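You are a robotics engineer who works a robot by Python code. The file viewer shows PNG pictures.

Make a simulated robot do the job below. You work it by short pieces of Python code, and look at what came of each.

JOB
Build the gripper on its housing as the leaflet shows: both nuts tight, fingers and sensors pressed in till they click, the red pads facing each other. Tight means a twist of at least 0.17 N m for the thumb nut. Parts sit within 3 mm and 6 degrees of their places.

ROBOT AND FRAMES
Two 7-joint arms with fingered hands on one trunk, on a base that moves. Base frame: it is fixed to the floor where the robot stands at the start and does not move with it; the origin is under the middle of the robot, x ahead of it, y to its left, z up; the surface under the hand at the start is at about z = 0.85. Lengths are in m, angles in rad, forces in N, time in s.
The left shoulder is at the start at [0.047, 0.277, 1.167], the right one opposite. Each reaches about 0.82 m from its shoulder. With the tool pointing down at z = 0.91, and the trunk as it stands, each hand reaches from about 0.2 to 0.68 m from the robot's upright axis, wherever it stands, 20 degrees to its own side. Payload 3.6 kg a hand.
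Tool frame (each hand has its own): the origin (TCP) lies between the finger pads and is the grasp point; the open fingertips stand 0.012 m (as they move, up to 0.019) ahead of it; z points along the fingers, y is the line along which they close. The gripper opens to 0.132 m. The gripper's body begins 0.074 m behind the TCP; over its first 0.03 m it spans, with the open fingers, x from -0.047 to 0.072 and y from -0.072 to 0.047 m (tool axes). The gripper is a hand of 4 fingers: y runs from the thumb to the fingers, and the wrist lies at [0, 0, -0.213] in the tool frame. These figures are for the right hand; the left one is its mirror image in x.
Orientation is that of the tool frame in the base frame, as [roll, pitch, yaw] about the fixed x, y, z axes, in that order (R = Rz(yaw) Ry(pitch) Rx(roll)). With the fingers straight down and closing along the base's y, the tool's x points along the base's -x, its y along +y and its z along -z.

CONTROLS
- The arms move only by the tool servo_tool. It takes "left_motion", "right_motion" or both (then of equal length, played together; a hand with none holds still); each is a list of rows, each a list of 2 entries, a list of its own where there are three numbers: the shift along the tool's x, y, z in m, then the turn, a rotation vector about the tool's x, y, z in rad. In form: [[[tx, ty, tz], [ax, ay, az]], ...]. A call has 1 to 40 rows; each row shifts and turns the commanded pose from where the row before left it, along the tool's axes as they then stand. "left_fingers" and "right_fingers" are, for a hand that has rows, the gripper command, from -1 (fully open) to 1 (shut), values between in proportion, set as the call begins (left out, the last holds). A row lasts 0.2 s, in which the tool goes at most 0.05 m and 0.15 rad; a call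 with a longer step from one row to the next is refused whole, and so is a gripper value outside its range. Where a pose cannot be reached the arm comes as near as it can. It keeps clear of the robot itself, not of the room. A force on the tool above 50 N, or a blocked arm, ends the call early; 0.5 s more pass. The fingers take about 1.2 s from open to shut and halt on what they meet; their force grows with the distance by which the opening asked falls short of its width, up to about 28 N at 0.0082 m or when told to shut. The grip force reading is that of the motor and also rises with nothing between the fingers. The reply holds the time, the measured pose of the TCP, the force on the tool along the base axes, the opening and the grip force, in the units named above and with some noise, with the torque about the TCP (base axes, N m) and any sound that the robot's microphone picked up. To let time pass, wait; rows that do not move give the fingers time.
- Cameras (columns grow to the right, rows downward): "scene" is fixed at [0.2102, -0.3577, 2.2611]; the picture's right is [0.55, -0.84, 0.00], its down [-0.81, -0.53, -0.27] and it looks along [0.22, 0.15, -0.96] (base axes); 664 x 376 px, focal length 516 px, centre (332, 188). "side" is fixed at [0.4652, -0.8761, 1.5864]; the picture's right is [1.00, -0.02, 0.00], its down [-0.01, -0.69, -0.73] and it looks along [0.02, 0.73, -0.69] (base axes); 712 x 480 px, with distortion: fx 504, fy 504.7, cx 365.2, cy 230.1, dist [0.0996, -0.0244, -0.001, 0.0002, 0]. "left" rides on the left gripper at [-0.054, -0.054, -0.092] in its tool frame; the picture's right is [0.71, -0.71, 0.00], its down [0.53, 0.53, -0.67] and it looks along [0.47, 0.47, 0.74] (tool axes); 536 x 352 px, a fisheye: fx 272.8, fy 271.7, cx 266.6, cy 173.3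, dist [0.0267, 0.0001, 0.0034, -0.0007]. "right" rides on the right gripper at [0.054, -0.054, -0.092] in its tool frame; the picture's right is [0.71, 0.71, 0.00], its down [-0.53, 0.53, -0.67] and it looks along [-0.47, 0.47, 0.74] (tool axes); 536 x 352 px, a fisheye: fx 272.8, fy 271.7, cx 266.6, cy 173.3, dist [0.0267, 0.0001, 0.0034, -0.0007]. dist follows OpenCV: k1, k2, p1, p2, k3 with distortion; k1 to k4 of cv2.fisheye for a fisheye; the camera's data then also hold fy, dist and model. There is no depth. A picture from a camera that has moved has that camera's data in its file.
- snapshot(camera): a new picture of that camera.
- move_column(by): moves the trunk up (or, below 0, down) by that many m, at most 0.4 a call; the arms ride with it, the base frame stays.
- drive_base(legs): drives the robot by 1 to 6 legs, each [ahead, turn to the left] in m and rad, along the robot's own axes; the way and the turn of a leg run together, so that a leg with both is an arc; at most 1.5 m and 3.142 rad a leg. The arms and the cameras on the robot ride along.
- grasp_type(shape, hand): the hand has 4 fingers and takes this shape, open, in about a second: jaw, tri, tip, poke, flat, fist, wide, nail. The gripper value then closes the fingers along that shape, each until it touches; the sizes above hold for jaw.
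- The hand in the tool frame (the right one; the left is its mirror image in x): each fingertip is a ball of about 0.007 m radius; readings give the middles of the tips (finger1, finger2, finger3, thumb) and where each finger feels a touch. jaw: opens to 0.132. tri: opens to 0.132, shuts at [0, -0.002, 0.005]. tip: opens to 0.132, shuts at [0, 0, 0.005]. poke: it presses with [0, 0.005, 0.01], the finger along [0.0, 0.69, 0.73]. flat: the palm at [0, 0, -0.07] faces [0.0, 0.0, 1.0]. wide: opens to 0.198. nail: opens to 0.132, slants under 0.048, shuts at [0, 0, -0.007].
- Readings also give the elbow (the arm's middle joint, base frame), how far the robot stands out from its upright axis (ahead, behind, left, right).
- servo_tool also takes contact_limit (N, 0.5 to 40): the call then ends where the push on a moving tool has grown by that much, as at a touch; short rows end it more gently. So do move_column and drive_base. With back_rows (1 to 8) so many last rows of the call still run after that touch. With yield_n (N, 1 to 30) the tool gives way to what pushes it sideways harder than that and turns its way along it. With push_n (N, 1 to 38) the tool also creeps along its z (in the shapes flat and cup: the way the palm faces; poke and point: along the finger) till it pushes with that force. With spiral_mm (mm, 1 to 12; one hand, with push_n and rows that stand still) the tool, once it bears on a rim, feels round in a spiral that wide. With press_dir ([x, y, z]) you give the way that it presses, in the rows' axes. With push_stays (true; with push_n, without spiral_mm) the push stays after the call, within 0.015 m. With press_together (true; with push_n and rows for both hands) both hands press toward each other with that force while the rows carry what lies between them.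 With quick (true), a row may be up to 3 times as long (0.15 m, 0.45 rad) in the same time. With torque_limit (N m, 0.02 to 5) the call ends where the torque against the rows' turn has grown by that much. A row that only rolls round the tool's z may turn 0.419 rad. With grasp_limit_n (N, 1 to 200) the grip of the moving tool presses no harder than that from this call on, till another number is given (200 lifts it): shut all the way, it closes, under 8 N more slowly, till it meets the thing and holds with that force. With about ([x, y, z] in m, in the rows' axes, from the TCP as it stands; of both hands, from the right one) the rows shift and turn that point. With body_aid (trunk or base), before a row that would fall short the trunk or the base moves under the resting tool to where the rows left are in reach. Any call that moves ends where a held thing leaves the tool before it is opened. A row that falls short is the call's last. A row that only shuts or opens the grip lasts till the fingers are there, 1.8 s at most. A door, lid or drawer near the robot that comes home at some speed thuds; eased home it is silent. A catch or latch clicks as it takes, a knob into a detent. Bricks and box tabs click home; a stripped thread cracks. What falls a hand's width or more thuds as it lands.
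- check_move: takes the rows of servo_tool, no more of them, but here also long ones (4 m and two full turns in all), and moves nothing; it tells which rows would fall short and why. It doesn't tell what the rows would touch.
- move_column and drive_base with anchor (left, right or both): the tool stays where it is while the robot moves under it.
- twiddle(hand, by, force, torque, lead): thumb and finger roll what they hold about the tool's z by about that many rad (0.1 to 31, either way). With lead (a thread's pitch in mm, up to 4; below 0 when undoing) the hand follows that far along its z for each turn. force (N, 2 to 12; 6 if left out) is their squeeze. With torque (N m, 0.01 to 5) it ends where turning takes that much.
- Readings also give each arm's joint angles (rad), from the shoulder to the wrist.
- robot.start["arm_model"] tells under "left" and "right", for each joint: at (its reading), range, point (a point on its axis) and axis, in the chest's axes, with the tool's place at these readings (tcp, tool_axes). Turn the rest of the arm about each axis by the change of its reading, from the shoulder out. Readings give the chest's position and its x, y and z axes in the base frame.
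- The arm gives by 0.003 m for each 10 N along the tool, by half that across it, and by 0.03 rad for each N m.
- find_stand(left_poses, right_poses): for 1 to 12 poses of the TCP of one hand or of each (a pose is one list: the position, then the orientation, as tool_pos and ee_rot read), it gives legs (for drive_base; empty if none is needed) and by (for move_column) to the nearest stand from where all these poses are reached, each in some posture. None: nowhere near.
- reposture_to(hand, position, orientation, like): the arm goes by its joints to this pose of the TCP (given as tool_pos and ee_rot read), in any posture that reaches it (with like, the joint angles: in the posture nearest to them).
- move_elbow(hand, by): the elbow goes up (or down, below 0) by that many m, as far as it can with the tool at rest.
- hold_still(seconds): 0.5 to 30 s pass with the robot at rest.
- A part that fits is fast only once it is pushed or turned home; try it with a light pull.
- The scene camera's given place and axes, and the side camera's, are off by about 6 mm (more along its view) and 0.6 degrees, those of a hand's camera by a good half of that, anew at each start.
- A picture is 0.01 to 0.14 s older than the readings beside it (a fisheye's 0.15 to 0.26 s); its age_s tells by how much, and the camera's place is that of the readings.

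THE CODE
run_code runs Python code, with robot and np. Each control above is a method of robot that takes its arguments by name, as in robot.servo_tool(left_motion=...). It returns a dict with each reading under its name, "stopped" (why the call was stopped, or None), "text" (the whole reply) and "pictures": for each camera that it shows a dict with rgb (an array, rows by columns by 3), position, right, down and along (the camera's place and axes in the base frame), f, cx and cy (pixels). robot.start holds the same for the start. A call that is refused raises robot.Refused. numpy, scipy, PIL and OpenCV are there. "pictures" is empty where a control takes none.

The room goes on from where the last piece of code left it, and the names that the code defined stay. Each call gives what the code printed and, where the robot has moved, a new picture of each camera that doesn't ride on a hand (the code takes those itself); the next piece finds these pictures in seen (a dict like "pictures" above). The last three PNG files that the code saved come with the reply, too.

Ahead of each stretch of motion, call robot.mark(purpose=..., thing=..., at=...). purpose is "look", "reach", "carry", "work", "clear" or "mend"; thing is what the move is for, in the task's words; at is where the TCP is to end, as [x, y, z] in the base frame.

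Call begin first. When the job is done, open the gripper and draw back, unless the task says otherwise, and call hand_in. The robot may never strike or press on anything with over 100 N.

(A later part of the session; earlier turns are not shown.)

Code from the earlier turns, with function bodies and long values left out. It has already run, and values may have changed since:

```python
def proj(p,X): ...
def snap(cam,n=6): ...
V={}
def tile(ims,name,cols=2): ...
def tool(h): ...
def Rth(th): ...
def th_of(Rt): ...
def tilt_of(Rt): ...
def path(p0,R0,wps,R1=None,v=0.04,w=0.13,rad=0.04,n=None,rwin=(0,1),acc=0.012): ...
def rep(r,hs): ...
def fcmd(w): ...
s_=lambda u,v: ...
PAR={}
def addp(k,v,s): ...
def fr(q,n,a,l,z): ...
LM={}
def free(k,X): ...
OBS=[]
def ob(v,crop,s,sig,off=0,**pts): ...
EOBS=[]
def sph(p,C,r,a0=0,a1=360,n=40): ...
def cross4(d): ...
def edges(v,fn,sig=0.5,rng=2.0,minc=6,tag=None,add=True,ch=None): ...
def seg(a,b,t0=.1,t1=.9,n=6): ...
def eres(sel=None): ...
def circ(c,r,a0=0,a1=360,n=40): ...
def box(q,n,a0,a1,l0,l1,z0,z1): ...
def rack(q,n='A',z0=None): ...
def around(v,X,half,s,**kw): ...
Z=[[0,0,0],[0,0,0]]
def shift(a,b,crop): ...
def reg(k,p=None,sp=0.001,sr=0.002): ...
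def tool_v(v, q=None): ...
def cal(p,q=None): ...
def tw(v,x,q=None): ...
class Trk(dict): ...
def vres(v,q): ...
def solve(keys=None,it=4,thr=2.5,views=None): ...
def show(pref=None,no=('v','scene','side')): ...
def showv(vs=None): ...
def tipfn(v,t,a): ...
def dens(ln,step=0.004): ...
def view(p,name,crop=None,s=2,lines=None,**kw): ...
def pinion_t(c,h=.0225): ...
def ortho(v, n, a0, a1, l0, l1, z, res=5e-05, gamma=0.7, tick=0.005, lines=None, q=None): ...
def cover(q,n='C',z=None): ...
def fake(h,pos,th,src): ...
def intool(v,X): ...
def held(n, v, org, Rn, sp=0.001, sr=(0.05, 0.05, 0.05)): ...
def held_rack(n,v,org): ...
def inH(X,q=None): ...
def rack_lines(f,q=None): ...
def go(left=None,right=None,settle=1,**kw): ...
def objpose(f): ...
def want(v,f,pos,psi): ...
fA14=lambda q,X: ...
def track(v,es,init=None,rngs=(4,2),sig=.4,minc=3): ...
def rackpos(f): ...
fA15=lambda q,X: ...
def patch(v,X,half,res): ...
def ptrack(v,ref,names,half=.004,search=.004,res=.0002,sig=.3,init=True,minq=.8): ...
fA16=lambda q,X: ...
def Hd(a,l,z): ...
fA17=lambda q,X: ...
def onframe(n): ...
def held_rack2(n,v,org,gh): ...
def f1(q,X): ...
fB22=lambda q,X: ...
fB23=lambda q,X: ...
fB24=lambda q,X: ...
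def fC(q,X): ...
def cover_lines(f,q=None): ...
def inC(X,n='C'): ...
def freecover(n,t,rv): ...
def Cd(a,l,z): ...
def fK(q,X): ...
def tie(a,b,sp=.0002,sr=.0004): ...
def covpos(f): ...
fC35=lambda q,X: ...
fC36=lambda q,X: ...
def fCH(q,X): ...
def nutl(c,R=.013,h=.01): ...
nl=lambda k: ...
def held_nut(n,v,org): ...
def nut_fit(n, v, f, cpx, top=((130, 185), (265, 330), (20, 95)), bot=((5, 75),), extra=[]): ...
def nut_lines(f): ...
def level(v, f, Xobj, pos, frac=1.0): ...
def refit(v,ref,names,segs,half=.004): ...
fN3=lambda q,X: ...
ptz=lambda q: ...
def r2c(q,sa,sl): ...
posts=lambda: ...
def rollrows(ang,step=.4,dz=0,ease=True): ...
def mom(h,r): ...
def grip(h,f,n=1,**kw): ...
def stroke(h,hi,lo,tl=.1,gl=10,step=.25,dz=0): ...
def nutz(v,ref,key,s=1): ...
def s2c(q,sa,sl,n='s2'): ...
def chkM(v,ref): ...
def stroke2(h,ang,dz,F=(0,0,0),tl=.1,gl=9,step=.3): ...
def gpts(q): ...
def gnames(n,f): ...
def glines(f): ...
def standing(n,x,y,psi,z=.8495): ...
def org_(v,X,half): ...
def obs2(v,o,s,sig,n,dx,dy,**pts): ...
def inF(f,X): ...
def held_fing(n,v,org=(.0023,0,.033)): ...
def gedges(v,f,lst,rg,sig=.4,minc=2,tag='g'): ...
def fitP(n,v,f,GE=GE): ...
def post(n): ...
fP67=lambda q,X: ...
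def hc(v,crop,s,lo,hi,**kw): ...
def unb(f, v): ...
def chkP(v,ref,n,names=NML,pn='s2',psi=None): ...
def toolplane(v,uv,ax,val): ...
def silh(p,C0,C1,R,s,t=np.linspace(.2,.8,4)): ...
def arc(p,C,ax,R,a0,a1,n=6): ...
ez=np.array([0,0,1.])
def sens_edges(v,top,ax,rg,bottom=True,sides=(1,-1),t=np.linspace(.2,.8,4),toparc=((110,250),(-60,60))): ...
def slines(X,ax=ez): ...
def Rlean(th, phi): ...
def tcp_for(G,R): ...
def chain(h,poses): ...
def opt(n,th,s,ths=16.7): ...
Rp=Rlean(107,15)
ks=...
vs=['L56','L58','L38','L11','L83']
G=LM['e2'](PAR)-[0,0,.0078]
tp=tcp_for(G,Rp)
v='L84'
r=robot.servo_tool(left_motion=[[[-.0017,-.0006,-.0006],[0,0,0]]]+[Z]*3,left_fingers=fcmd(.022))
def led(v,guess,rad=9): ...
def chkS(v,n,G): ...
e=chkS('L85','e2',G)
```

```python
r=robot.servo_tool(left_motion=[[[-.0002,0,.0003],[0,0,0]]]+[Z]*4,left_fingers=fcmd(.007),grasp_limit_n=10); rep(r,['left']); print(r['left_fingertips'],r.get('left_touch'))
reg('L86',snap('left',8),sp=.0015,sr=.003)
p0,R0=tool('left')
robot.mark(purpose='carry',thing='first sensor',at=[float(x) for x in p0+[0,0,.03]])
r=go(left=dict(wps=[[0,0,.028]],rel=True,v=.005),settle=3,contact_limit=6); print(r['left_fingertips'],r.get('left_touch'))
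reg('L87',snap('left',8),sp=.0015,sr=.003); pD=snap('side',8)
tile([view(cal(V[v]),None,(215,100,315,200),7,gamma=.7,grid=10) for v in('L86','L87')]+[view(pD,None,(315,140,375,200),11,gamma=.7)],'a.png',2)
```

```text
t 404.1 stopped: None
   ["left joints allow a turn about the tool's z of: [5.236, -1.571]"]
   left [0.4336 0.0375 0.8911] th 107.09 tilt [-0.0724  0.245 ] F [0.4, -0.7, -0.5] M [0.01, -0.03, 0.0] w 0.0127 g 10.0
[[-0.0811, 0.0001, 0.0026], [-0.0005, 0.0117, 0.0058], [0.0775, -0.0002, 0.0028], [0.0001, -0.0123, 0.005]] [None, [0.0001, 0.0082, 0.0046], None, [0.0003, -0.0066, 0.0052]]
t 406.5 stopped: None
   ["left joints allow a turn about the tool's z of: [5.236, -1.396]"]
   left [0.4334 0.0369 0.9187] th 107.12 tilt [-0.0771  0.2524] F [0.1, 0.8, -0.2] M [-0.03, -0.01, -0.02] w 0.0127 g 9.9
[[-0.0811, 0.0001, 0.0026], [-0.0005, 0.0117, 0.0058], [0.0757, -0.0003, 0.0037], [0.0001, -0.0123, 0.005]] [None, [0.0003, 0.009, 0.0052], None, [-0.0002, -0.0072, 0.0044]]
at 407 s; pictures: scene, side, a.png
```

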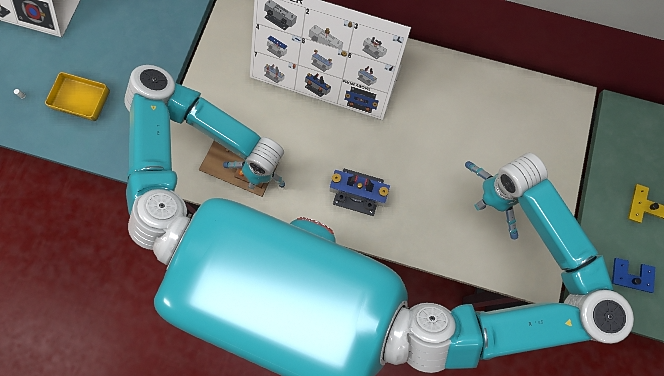

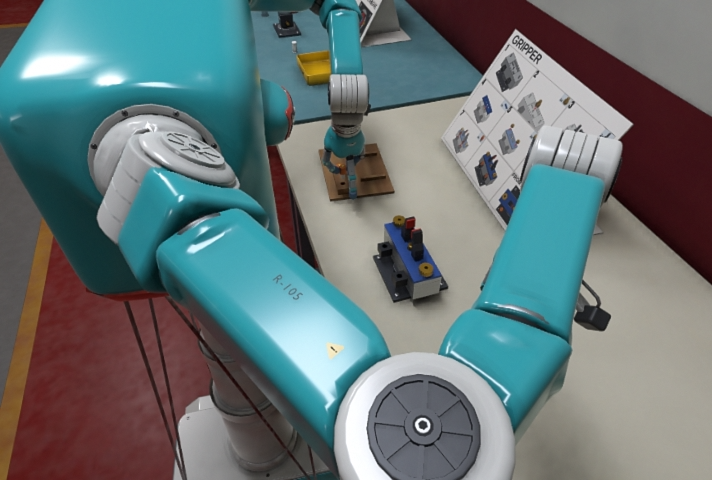

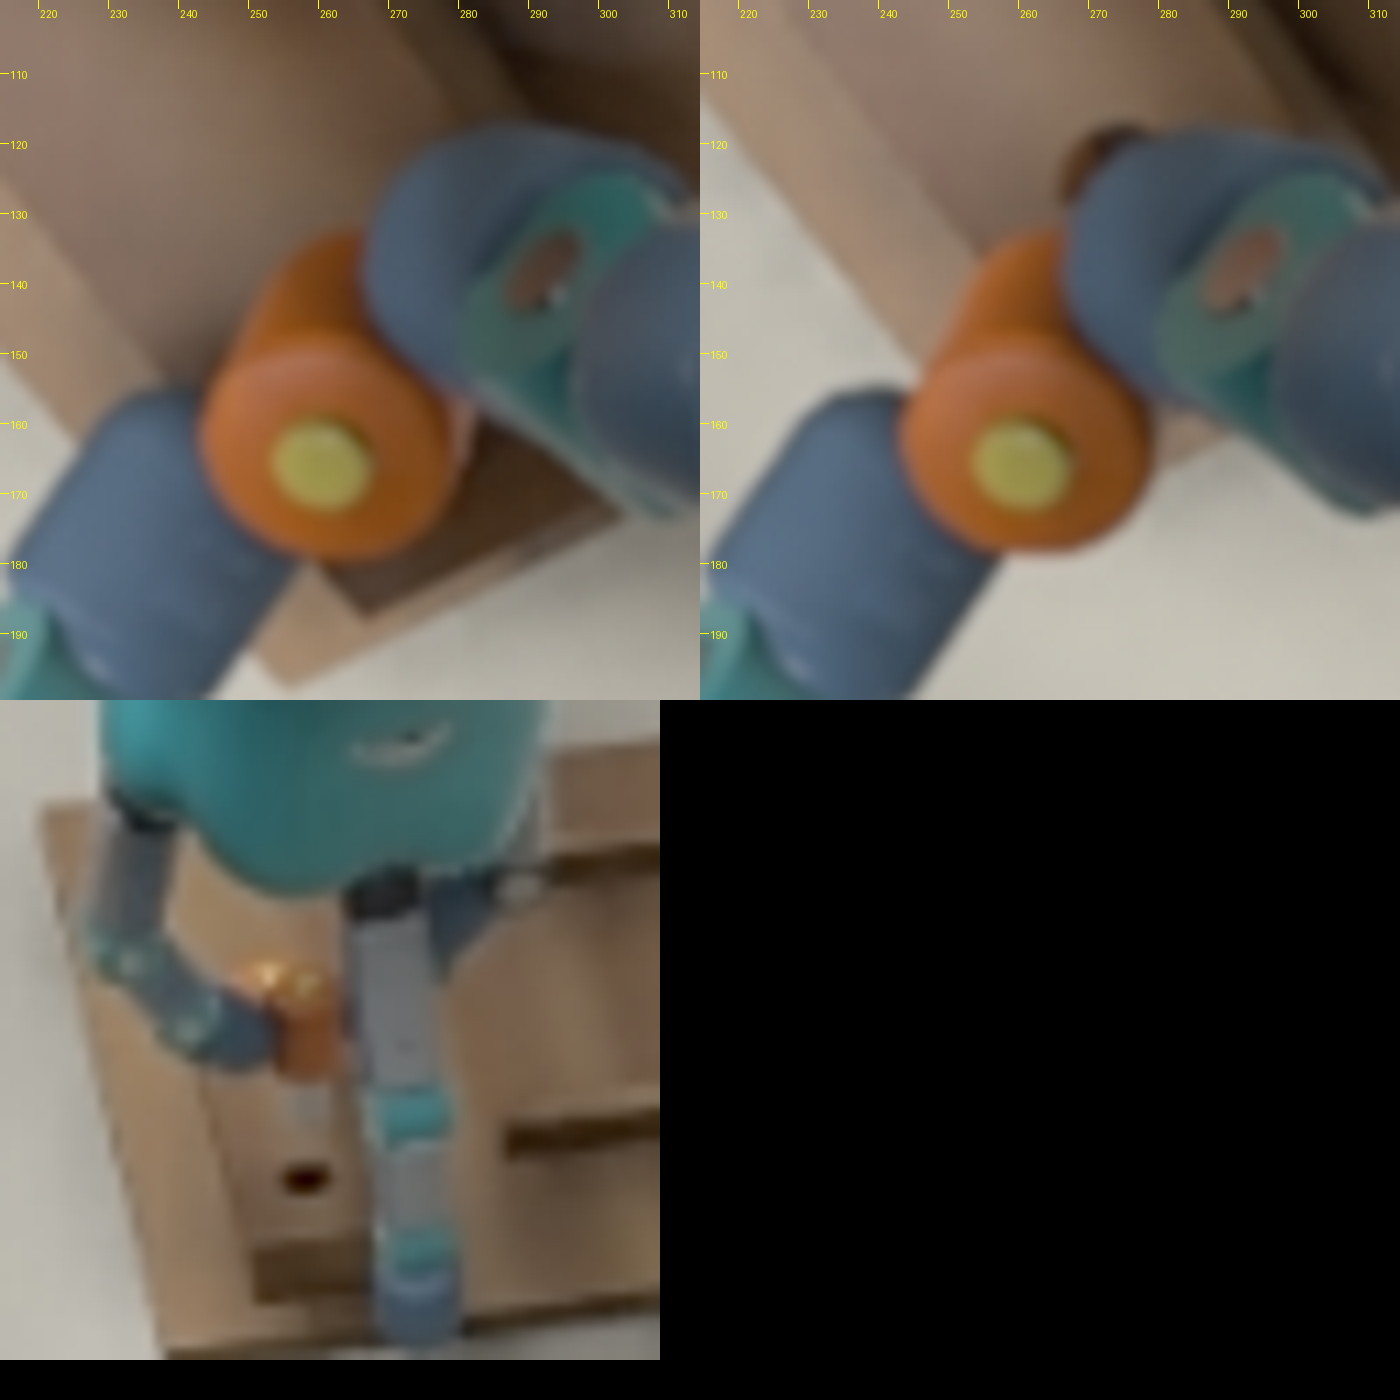

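```python
addp('eR',.008,.00005); addp('eH',.0178,.0003); addp('eled',.0019,.0001)
RnS=Rlean(0,15).T@np.eye(3)   # world axes (at th=0) in the tool frame
def held_sens(n,v,pn=None):
    org=np.array([0,0,.0045])+RnS[:,2]*.0078
    f=held(n,v,org,RnS,sp=(.0006,.0006,.0015),sr=(.03,.03,.03)); LM[n+'top']=lambda q:f(q,[0,0,0])
    c=led(v,proj(cal(V[v]),f(PAR,[0,0,0]))[0]); OBS[:]=[o for o in OBS if o[1]!=n+'top']; OBS.append((v,n+'top',c,.2))
    ks=[k for k in PAR if k.startswith(n+'_')]; solve(keys=ks,views=[v]); top=LM[n+'top']; ax=lambda q:f(q,[0,0,1])-f(q,[0,0,0])
    for rg in (2.5,1.5):
        EOBS[:]=[e for e in EOBS if not(e[0]==v and e[5]=='e')]
        sens_edges(v,top,ax,rg,bottom=False,sides=(SIDE,),t=np.linspace(.15,.7,5),toparc=((110,250),))
        edges(v,lambda q,p:arc(p,top(q)-ax(q)*(q['eled']+q['eH']),ax(q),q['eR'],SIDE*20,SIDE*70),sig=.5,rng=rg,tag='e',minc=2)
        solve(keys=ks,views=[v])
    show(n+'_'); return f
p=cal(V['L87']); C=tw('L87',[0,0,0],PAR); SIDE=1 if proj(p,silh(p,C-[0,0,.01],C,.008,1))[0][0]<proj(p,silh(p,C-[0,0,.01],C,.008,-1))[0][0] else -1; print(SIDE)
fS6=held_sens('S0','L86'); fS=held_sens('S1','L87')
def sl(f): O,Ro=objpose(f); ax=Ro[:,2]; return slines(O,ax)+[f(PAR,circ([0,0,-.0335],.0047))]
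for f in (fS6,fS): O,Ro=objpose(f); print(O,Ro[:,2])
tile([view(cal(V[v]),None,(215,100,315,200),7,gamma=.7,lines=sl(f)) for v,f in(('L86',fS6),('L87',fS))],'a.png',2)
```

```text
1
rms 0.02
rms 1.61
rms 0.48
S0_t0 -1.7±0.3; S0_r0 -41.7±15.3; S0_t1 0.2±0.4; S0_r1 10.5±8.2; S0_t2 -2.9±0.6; S0_r2 11.2±29.2
rms 0.03
rms 1.38
rms 0.83
S1_t0 -1.5±0.3; S1_r0 -4.9±16.7; S1_t1 0.3±0.4; S1_r1 14.1±8.3; S1_t2 -2.7±0.6; S1_r2 1.3±29.2
[0.4331 0.0383 0.8944] [0.0344 0.0251 0.9991]
[0.4329 0.0375 0.9217] [0.0016 0.0098 1.    ]
at 407 s; pictures: a.png
```

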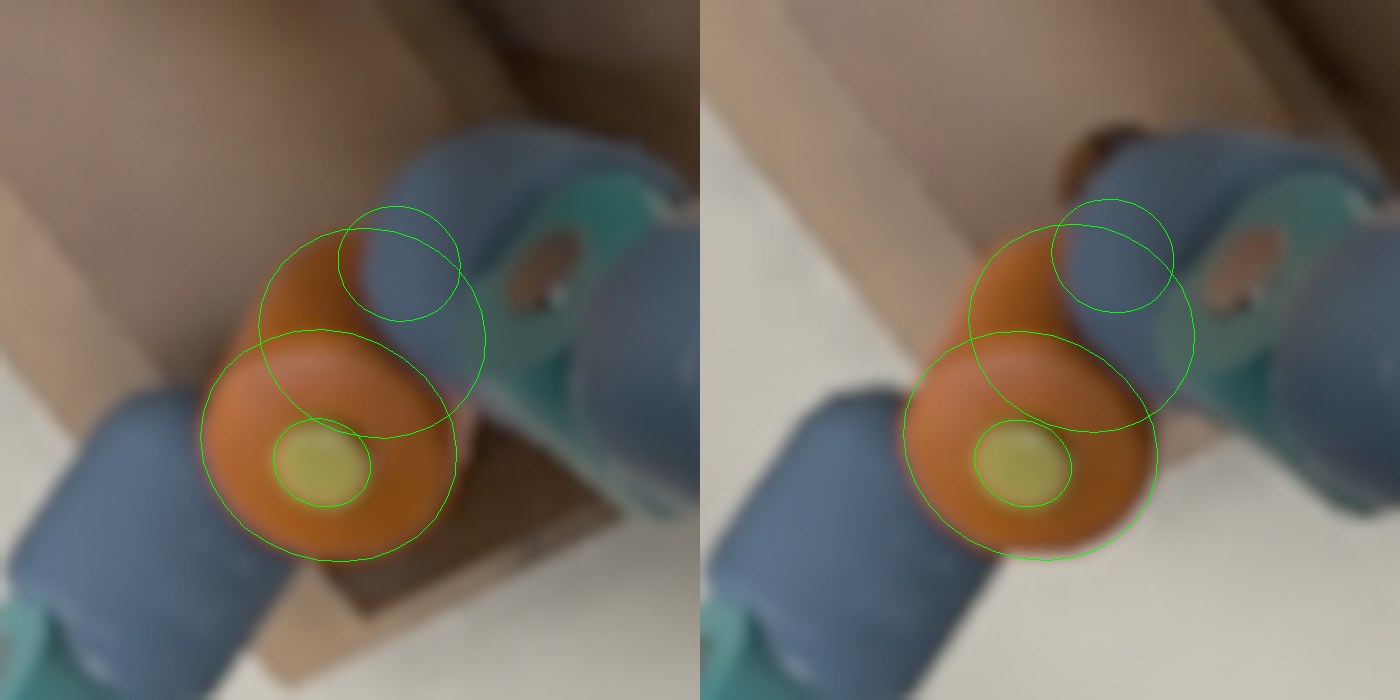

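```python
thS=np.degrees(PAR['Hpsi'])-3; Rs=Rlean(thS,15); Xk=LM['sockR'](PAR); print(Xk,inH(Xk))
topS=np.array([PAR[f'S1_t{i}'] for i in range(3)])
tp=Xk+[0,0,.0335+.007]-Rs@topS; p0,R0=tool('left')
L=dict(wps=[[p0[0]+.01,p0[1]-.02,.95],[.49,-.13,1.0],[tp[0],tp[1],1.0],tp],R=Rs,v=.035,rad=.03,rwin=(.05,.72))
print(go(left=L,check=True))
robot.mark(purpose='carry',thing='first sensor',at=[float(x) for x in tp])
r=go(left=L,settle=3); print(r['left_fingertips'],r.get('left_touch'))
reg('L88',snap('left',8),sp=.0015,sr=.003); reg('R88',snap('right',8),sp=.0015,sr=.003); reg('D88',snap('side',8))
v='L88'
view(cal(V[v]),'a.png',None,2.5,gamma=.6,lines=cover_lines(fCH)+[circ(Xk,.005)],grid=20)
tile([hc(v,(215,80,335,200),6,0,120,grid=10),around('R88',Xk+[0,0,.015],24,15,gamma=.6,grid=10),around('D88',Xk+[0,0,.015],24,15,gamma=.6,grid=10)],'b.png',2)
```

```text
[ 0.5373 -0.2668  0.8966] [-0.038  -0.0399  0.8966]
every row is in reach
left fingertips at the last pose, as now bent (base frame): [[0.611, -0.25, 0.953], [0.533, -0.256, 0.929], [0.464, -0.285, 0.912], [0.539, -0.279, 0.929]]
t 411.6 stopped: None
   ["left joints allow a turn about the tool's z of: [2.094, -2.967]"]
   left [ 0.5339 -0.2686  0.9345] th 13.40 tilt [0.2511 0.0537] F [-0.9, -0.2, -0.4] M [0.0, -0.06, 0.02] w 0.0122 g 9.7
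[[-0.0811, 0.0001, 0.0026], [-0.0008, 0.0129, 0.0051], [0.0757, -0.0003, 0.0037], [-0.0006, -0.0109, 0.0048]] [None, [-0.0002, 0.009, 0.0051], None, [0.0, -0.0071, 0.005]]
at 412 s; pictures: scene, side, a.png, b.png
```

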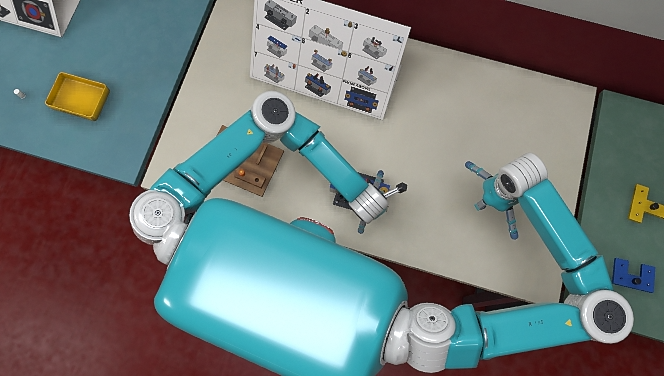

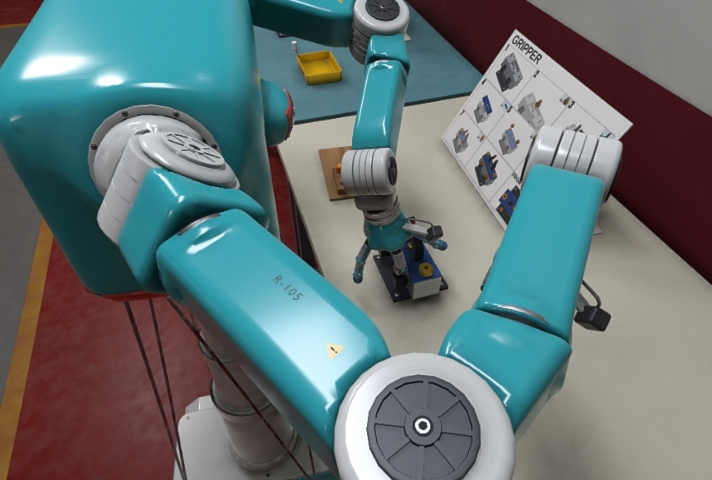

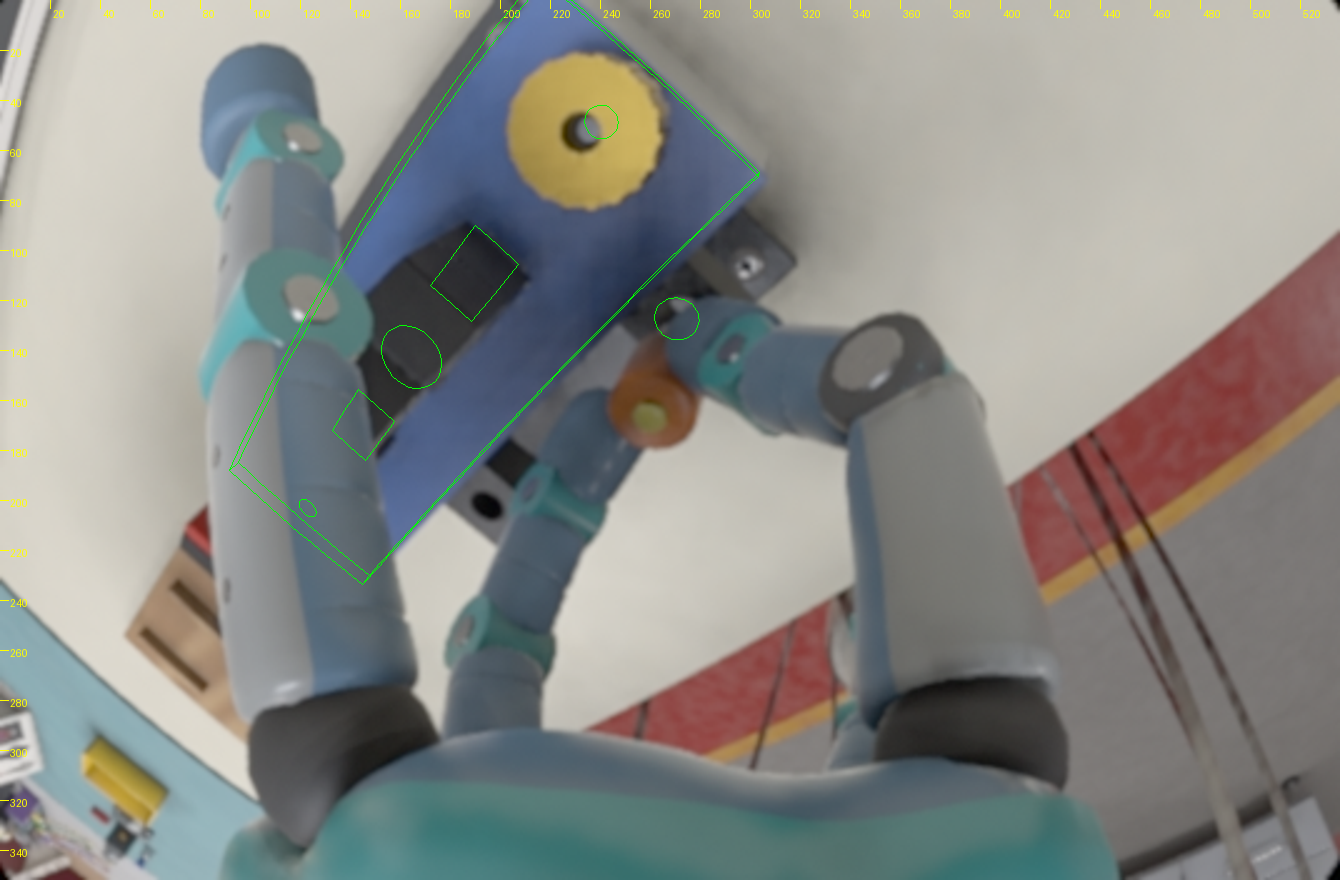

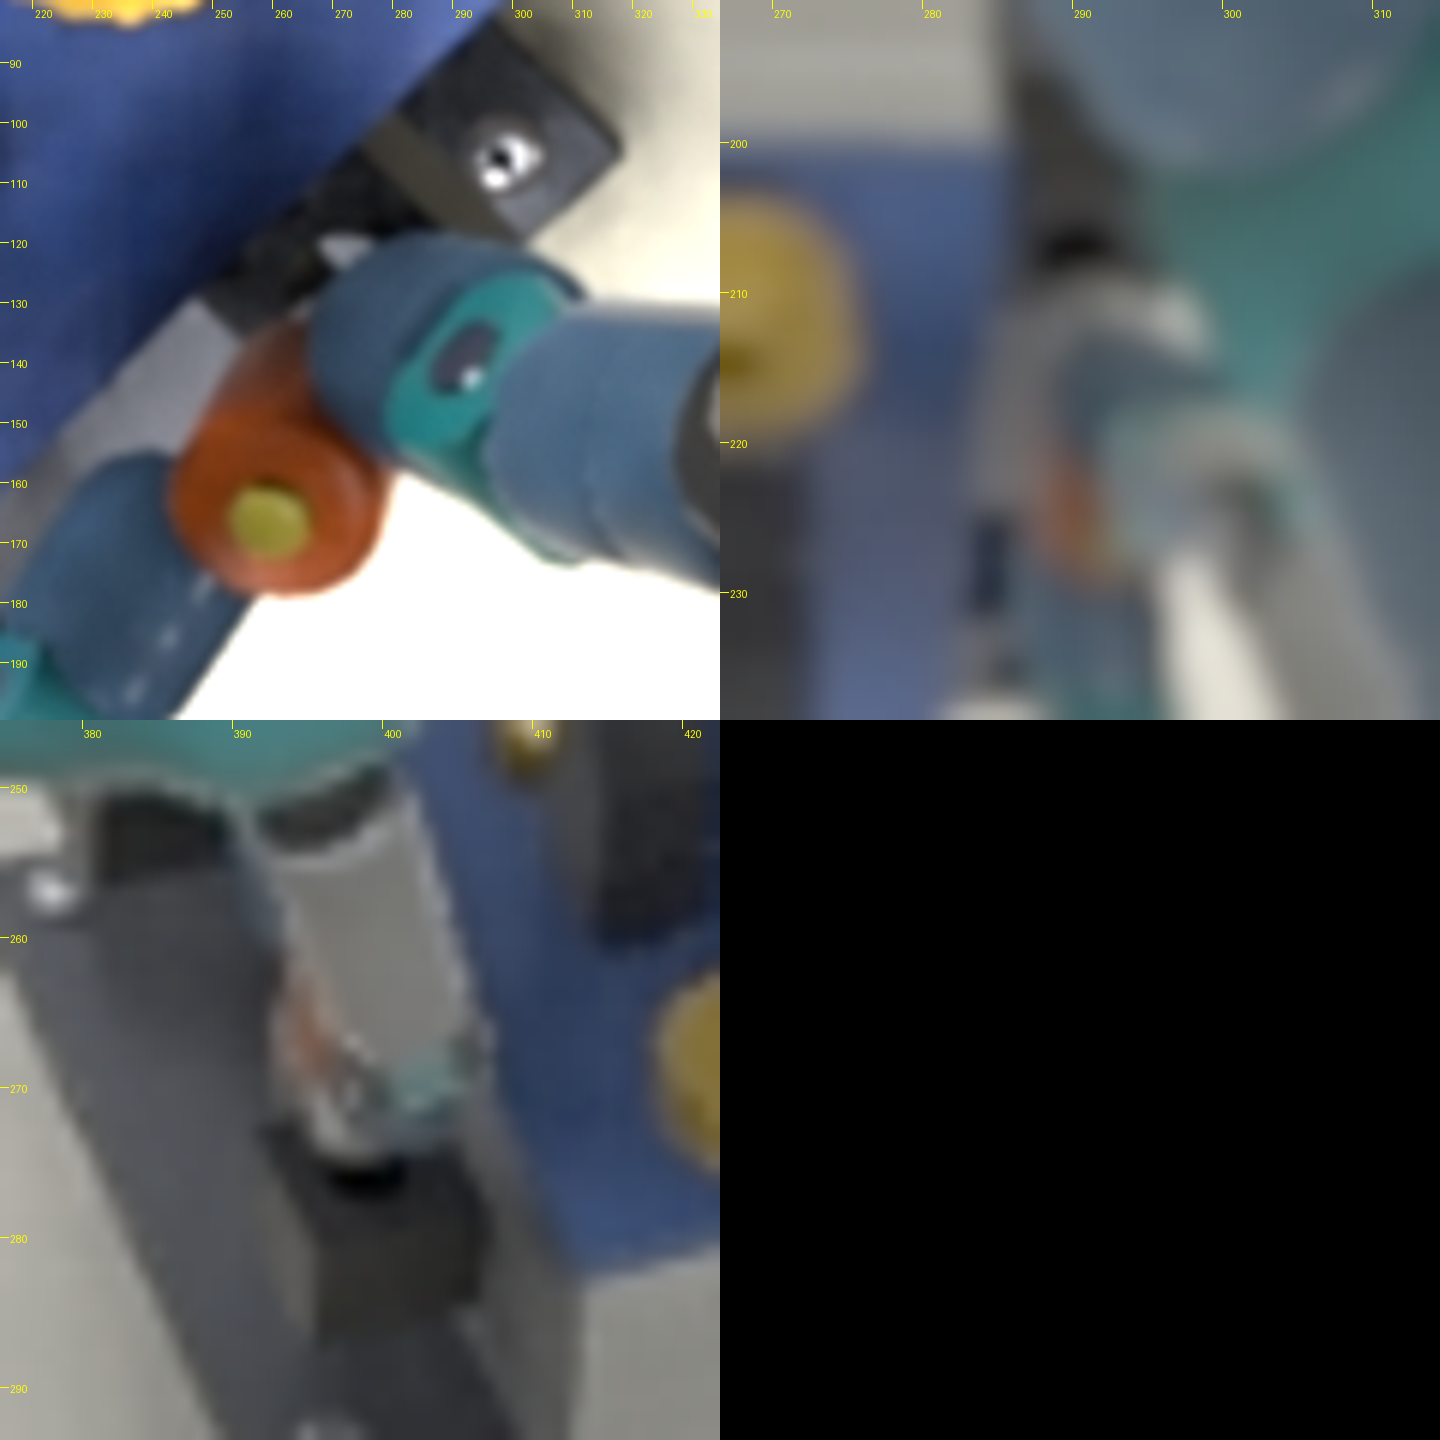

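```python
v='L88'
ob(v,(0,0),2.5,.5,nutR=(581,132),Xk4=(764,178),sockL=(486,505)); ob(v,(215,80),6,.5,b4=(626,152))
print(inH(LM['sRo'](PAR)),inH(LM['sRi'](PAR)))
LM['sRow']=lambda q:fr(q,'H',-q['HW']/2,-q['sl']-q['sbw']/2,q['sz']); LM['sRiw']=lambda q:fr(q,'H',-q['HW']/2,-q['sl']+q['sbw']/2,q['sz'])
LM['sLow']=lambda q:fr(q,'H',-q['HW']/2,q['sl']+q['sbw']/2,q['sz']); LM['sLiw']=lambda q:fr(q,'H',-q['HW']/2,q['sl']-q['sbw']/2,q['sz'])
ks=[k for k in PAR if k.startswith('vL88_')]; solve(keys=ks,views=[v])
SEG88=[('Xk4','Xk1',.03,.18),('Xk4','Xk1',.38,.8),('Xk3','Xk2',.1,.3),('b4','b1',.02,.1),('b4','b3',.02,.15),('sRow','sRo',.25,.55),('sRiw','sRi',.2,.45),('sLow','sLo',.3,.7)]
def fitv(v,SEG):
    ks=[k for k in PAR if k.startswith(f'v{v}_')]
    for rg in (2.5,1.5):
        EOBS[:]=[e for e in EOBS if not(e[0]==v and isinstance(e[5],tuple))]
        for a,b,t0,t1 in SEG: edges(v,seg(a,b,t0,t1,5),sig=.5,rng=rg,tag=(a,b),minc=2)
        edges(v,lambda q,p:circ(LM[NUT](q),.0122,0,330,12),sig=.7,rng=rg,tag=('nut',),minc=3) if NUT else None
        solve(keys=ks,views=[v])
    showv([v])
NUT=None
fitv(v,SEG88)
f88=held_sens('S2',v); O,Ro=objpose(f88); print('top',inH(O),'stem end',inH(f88(PAR,[0,0,-.0335])),'G',inH(tw(v,[0,0,.0045],PAR)))
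def socks(): return [circ(LM[k](PAR),.005) for k in('sockL','sockR')]+[np.array([LM[k](PAR) for k in ks_]) for ks_ in(('sRow','sRo','sRi','sRiw'),('sLow','sLo','sLi','sLiw'))]
tile([hc(v,(215,80,335,200),6,0,90,lines=sl(f88)+[(l,(255,255,0)) for l in socks()+cover_lines(fCH)]),view(cal(V[v]),None,(140,0,340,230),3,gamma=.6,lines=socks()+cover_lines(fCH))],'a.png',2)
```

```text
[-0.049  -0.0508  0.8966] [-0.049  -0.0291  0.8966]
rms 0.68
  outlier L88 b4 [ 1.3 -0. ]
rms 0.92
  outlier L88 b4 [ 1.3 -0.1]
rms 0.94
L88 [ 1.1  0.8  0.1 -3.1  1.3  1.9]
  outlier L88 b4 [ 1.3 -0.1]
rms 0.92
  outlier L88 b4 [ 1.3 -0.1]
rms 0.91
  outlier L88 b4 [ 1.3 -0.1]
rms 0.88
S2_t0 -1.9±0.3; S2_r0 37.1±16.7; S2_t1 0.5±0.4; S2_r1 0.5±8.3; S2_t2 -3.3±0.6; S2_r2 -9.9±29.2
top [-0.0393 -0.0397  0.9383] stem end [-0.0396 -0.0413  0.9048] G [-0.0393 -0.0403  0.9303]
at 412 s; pictures: a.png
```

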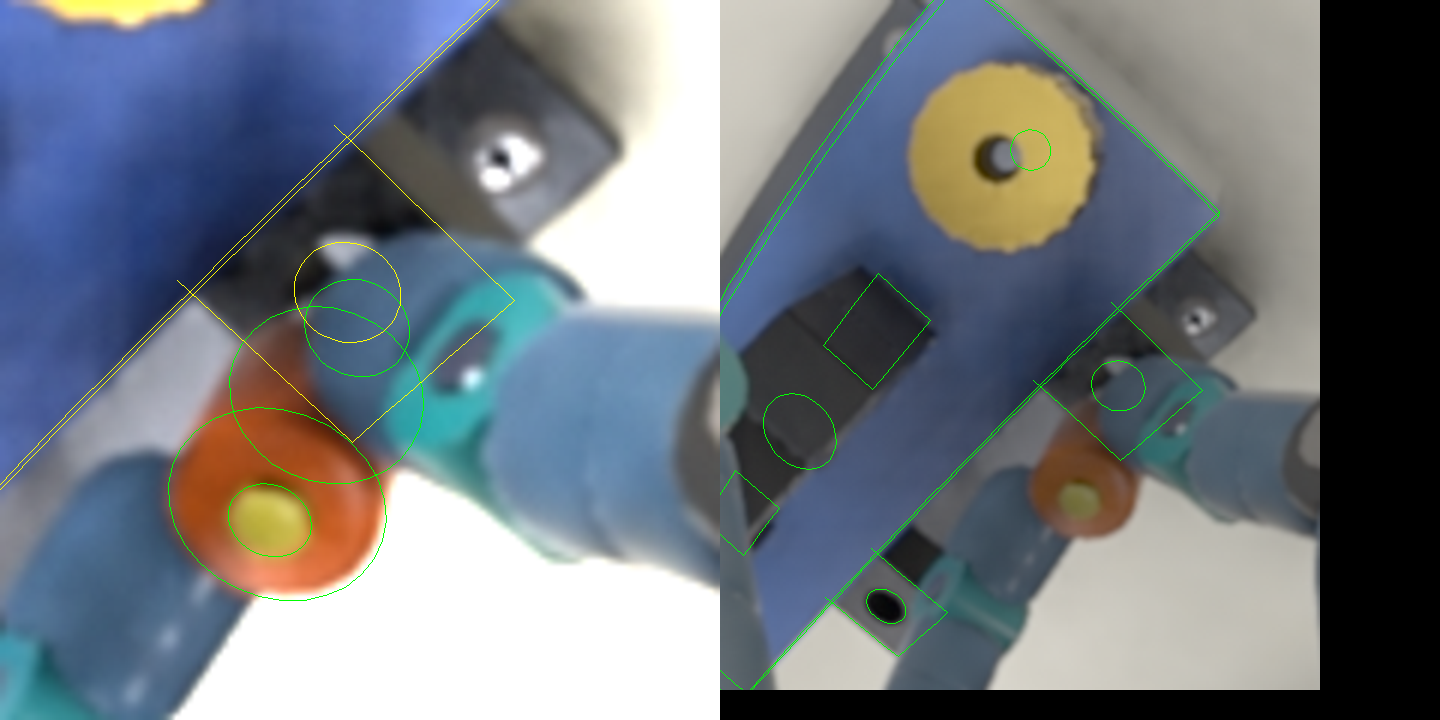

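```python
p0,R0=tool_v('L88'); d=Hd(.0013,.0003,0)
robot.mark(purpose='carry',thing='first sensor',at=[float(x) for x in p0+d+[0,0,-.02]])
r=go(left=dict(wps=[d+[0,0,-.002],d+[0,0,-.024]],rel=True,view='L88',v=.0014,rad=.001),settle=3,contact_limit=2.5)
h=robot.hold_still(seconds=.5); print(h['left_mean force'],h.get('left_touch'),h['left_fingertips'])
reg('L89',snap('left',8),sp=.0015,sr=.003)
def chkE(v,ref,n,names,SEG):
    ptrack(v,ref,names); fitv(v,SEG); f=held_sens(n,v); O,Ro=objpose(f)
    print('top',inH(O),'stem end',inH(f(PAR,[0,0,-.0335])),'G',inH(tw(v,[0,0,.0045],PAR)))
    tile([hc(v,(215,80,335,200),6,0,110,lines=sl(f)+[(l,(255,255,0)) for l in socks()+cover_lines(fCH)]),view(cal(V[v]),None,(60,0,360,240),3,gamma=.6)],'a.png',2); return f
NME=['nutR','Xk4','b4','sockL','sRow']
f89=chkE('L89','L88','S3',NME,SEG88)
```

```text
t 414.1 stopped: stopped in row 10 (left hand): the force on the tool changed by as much as was asked; the commanded pose now lies on the row's line, as far along as the tool got
   ["left joints allow a turn about the tool's z of: [2.094, -2.967]", "stopped in row 10 (left hand): the force on the tool changed by as much as was asked; the commanded pose now lies on the row's line, as far along as the tool got"]
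   left [ 0.5356 -0.2666  0.9276] th 13.32 tilt [0.2527 0.0536] F [1.4, 0.4, 3.1] M [0.03, 0.0, 0.0] w 0.0123 g 9.7
[0.59, -0.03, 2.62] [None, [-0.0001, 0.0082, 0.0047], None, [0.001, -0.0072, 0.0054]] [[-0.082, 0.0002, 0.0013], [-0.0008, 0.0129, 0.0051], [0.0757, -0.0003, 0.0037], [-0.0006, -0.0109, 0.0048]]
  outlier L89 sRow [ 0.3 -0.9]
rms 1.04
  outlier L89 sRow [ 0.3 -0.9]
rms 1.05
['nutR 0.99 (0.0,-0.1)', 'Xk4 0.98 (-0.0,-0.0)', 'b4 0.99 (0.1,0.0)', 'sockL 0.99 (0.1,-0.0)', 'sRow 0.95 (-0.3,0.4)']
L89 [-0.2  0.5 -0.3 -3.4  0.3  2.9]
rms 0.90
  outlier L89 sRow [ 0.4 -0.8]
rms 0.79
L89 [-0.1  0.6 -0.5 -4.   2.5  3.2]
  outlier L89 sRow [ 0.4 -0.8]
rms 0.77
  outlier L89 sRow [ 0.4 -0.8]
rms 0.78
  outlier L89 sRow [ 0.4 -0.8]
rms 0.80
S3_t0 -2.0±0.3; S3_r0 37.3±16.7; S3_t1 0.5±0.4; S3_r1 -10.4±8.3; S3_t2 -3.8±0.6; S3_r2 -10.0±29.3
top [-0.0387 -0.0383  0.9313] stem end [-0.0386 -0.0399  0.8978] G [-0.0386 -0.0388  0.9227]
at 415 s; pictures: scene, side, a.png
```

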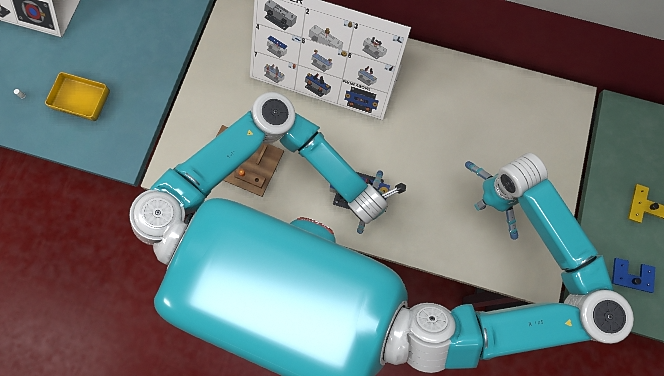

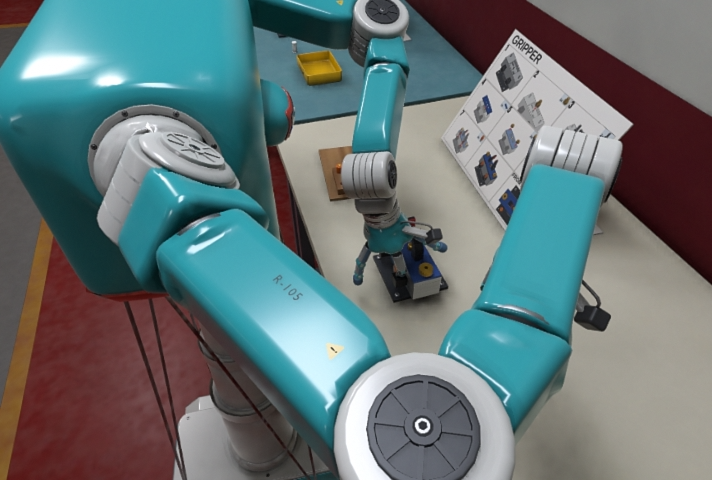

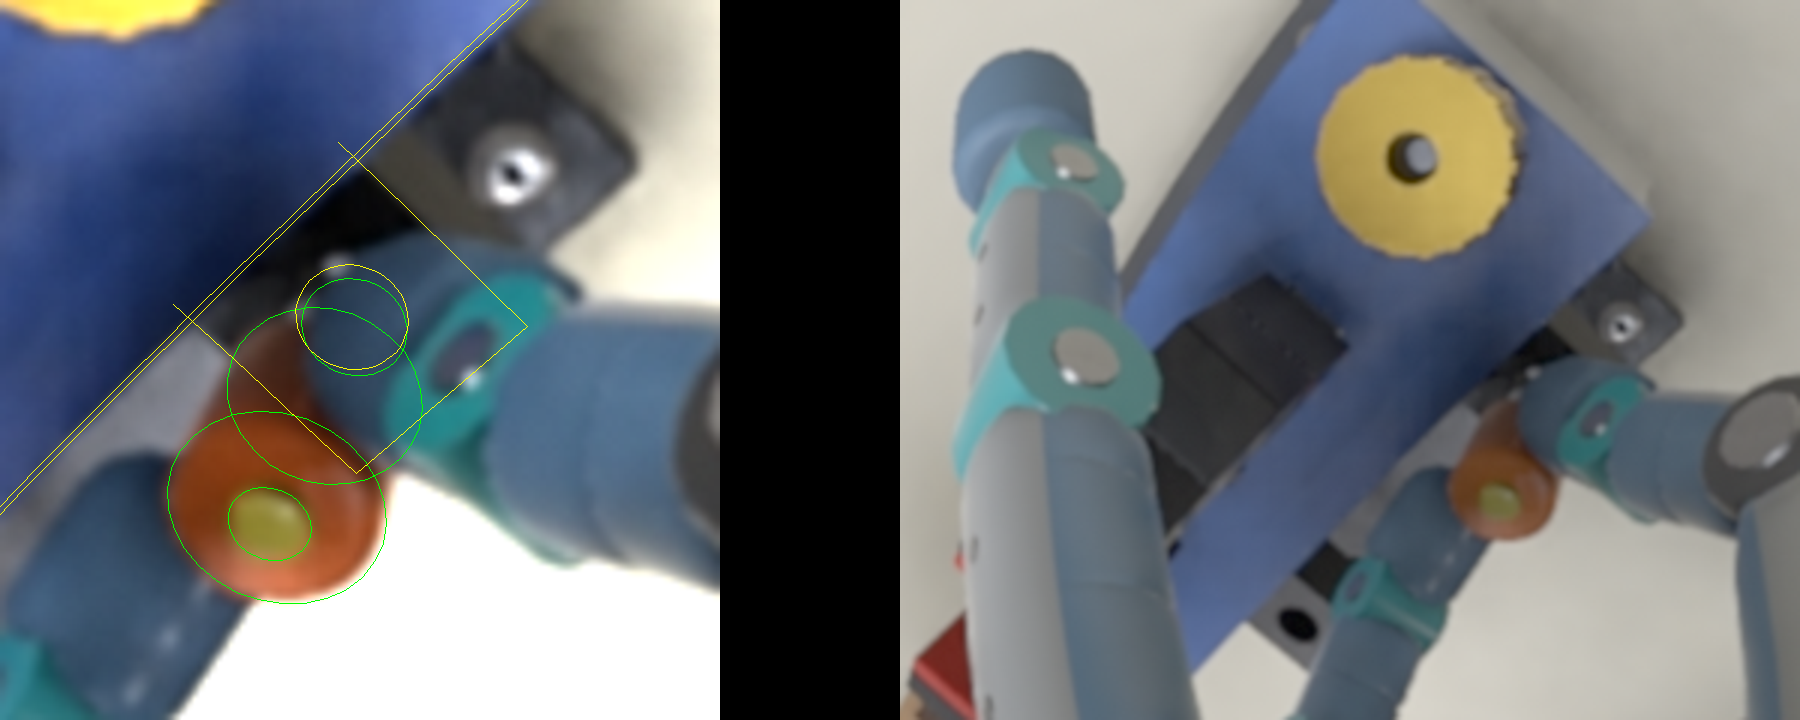

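```python
p0,R0=tool_v('L89'); d=Hd(.0006,-.0012,0)
r=go(left=dict(wps=[[0,0,.0015],d+[0,0,.0015],d+[0,0,-.017]],rel=True,view='L89',v=.0012,rad=.0006),settle=3,contact_limit=4)
h=robot.hold_still(seconds=.5); print(h['left_mean force'],h.get('left_touch'),h['left_fingertips'])
reg('L90',snap('left',8),sp=.0015,sr=.003)
NME=['nutR','Xk4','b4','sockL']
f90=chkE('L90','L89','S4',NME,SEG88)
```

```text
t 419.0 stopped: stopped in row 20 (left hand): the force on the tool changed by as much as was asked; the commanded pose now lies on the row's line, as far along as the tool got
   ["left joints allow a turn about the tool's z of: [1.92, -2.967]", 'heard: snap', "stopped in row 20 (left hand): the force on the tool changed by as much as was asked; the commanded pose now lies on the row's line, as far along as the tool got"]
   left [ 0.537  -0.2684  0.9126] th 13.29 tilt [0.2528 0.0551] F [1.6, -2.2, 0.4] M [-0.02, -0.03, 0.0] w 0.0123 g 10.0
[2.04, -1.76, 1.08] [None, [0.0005, 0.0064, 0.0051], None, [0.0002, -0.0082, 0.0047]] [[-0.0825, 0.0001, 0.0009], [-0.0005, 0.0116, 0.0046], [0.0757, -0.0003, 0.0037], [-0.0006, -0.0109, 0.0048]]
rms 0.42
rms 0.43
['nutR 0.99 (0.0,-0.0)', 'Xk4 0.96 (-0.1,-0.0)', 'b4 1.00 (0.2,0.0)', 'sockL 0.99 (0.0,0.1)']
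L90 [ 0.   1.1  0.3 -3.   1.6  4. ]
rms 1.03
rms 0.90
L90 [ 0.1  1.1  0.3 -4.1  2.6  4.1]
rms 0.87
rms 0.86
rms 0.84
S4_t0 -1.9±0.3; S4_r0 -28.5±14.5; S4_t1 0.4±0.4; S4_r1 -4.6±8.3; S4_t2 -2.7±0.5; S4_r2 7.6±29.2
top [-0.0372 -0.04    0.916 ] stem end [-0.0372 -0.0393  0.8826] G [-0.0373 -0.0404  0.9086]
at 420 s; pictures: scene, side, a.png
```

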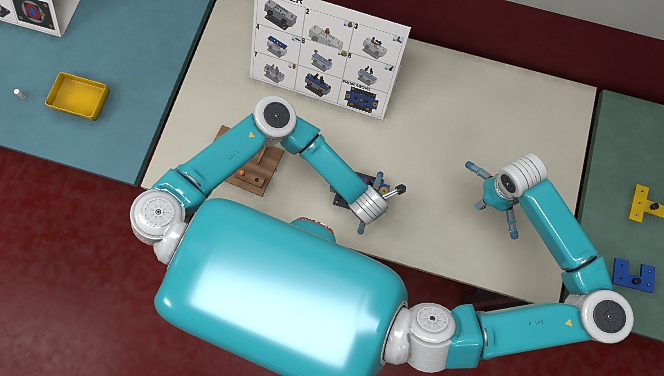

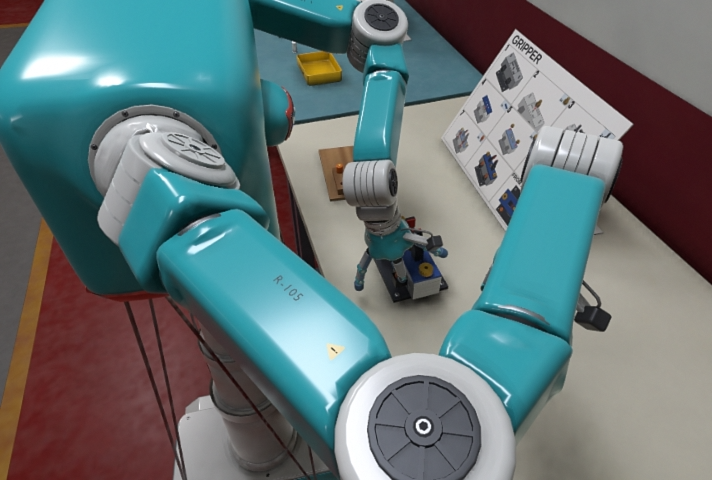

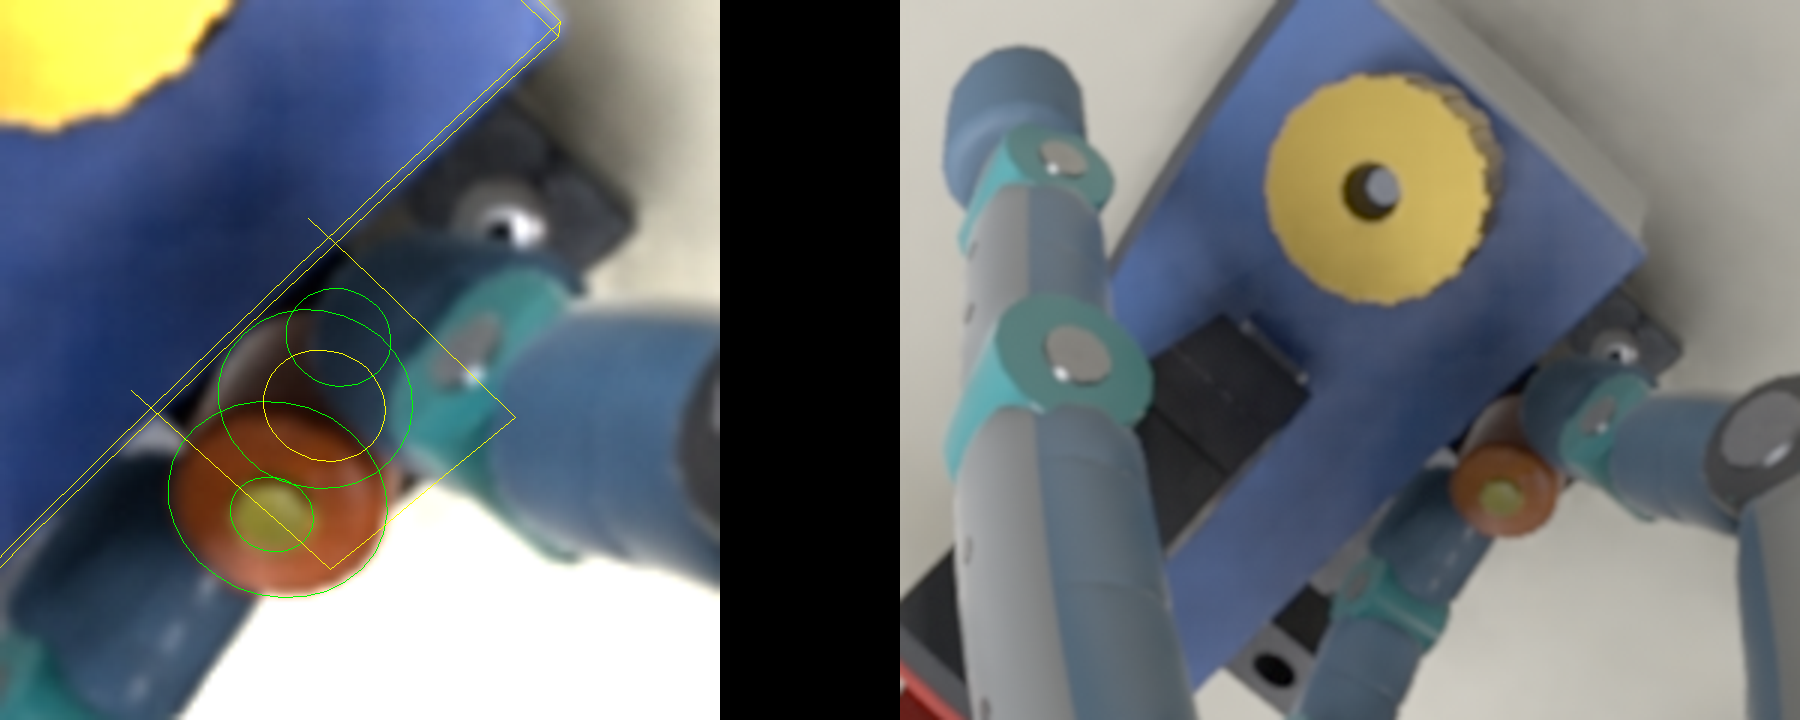

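```python
p0,R0=tool('left'); d=R0.T@np.array([0,0,.0007])
robot.mark(purpose='work',thing='first sensor',at=[float(x) for x in p0+[0,0,.001]])
r=robot.servo_tool(left_motion=[[d.tolist(),[0,0,0]]]*4+[Z]*4); rep(r,['left']); print(r.get('left_mean force'),r.get('left_touch'))
reg('L91',snap('left',8),sp=.0015,sr=.003)
f91=chkE('L91','L90','S5',NME,SEG88)
```

```text
t 421.2 stopped: None
   ["left joints allow a turn about the tool's z of: [1.92, -2.967]"]
   left [ 0.5366 -0.2674  0.9143] th 13.43 tilt [0.2507 0.0555] F [2.6, -1.8, -4.1] M [-0.02, -0.02, 0.01] w 0.0116 g 10.3
[2.97, -1.68, -4.05] [None, [-0.0005, 0.0074, 0.0042], None, [0.0004, -0.0079, 0.0052]]
rms 0.29
rms 0.25
['nutR 1.00 (-0.0,-0.0)', 'Xk4 0.99 (-0.0,-0.0)', 'b4 0.99 (0.0,0.1)', 'sockL 0.99 (0.0,0.1)']
L91 [ 0.2  0.3 -0.2 -2.5  0.3  2. ]
rms 1.01
rms 0.81
L91 [ 0.2  0.3 -0.3 -3.6  2.2  2.1]
rms 0.79
rms 0.99
rms 0.80
S5_t0 -1.9±0.3; S5_r0 -25.5±14.5; S5_t1 0.2±0.4; S5_r1 -4.2±8.3; S5_t2 -1.8±0.6; S5_r2 6.8±29.2
top [-0.0372 -0.04    0.9162] stem end [-0.0372 -0.0393  0.8827] G [-0.0375 -0.0402  0.9097]
at 421 s; pictures: scene, side, a.png
```

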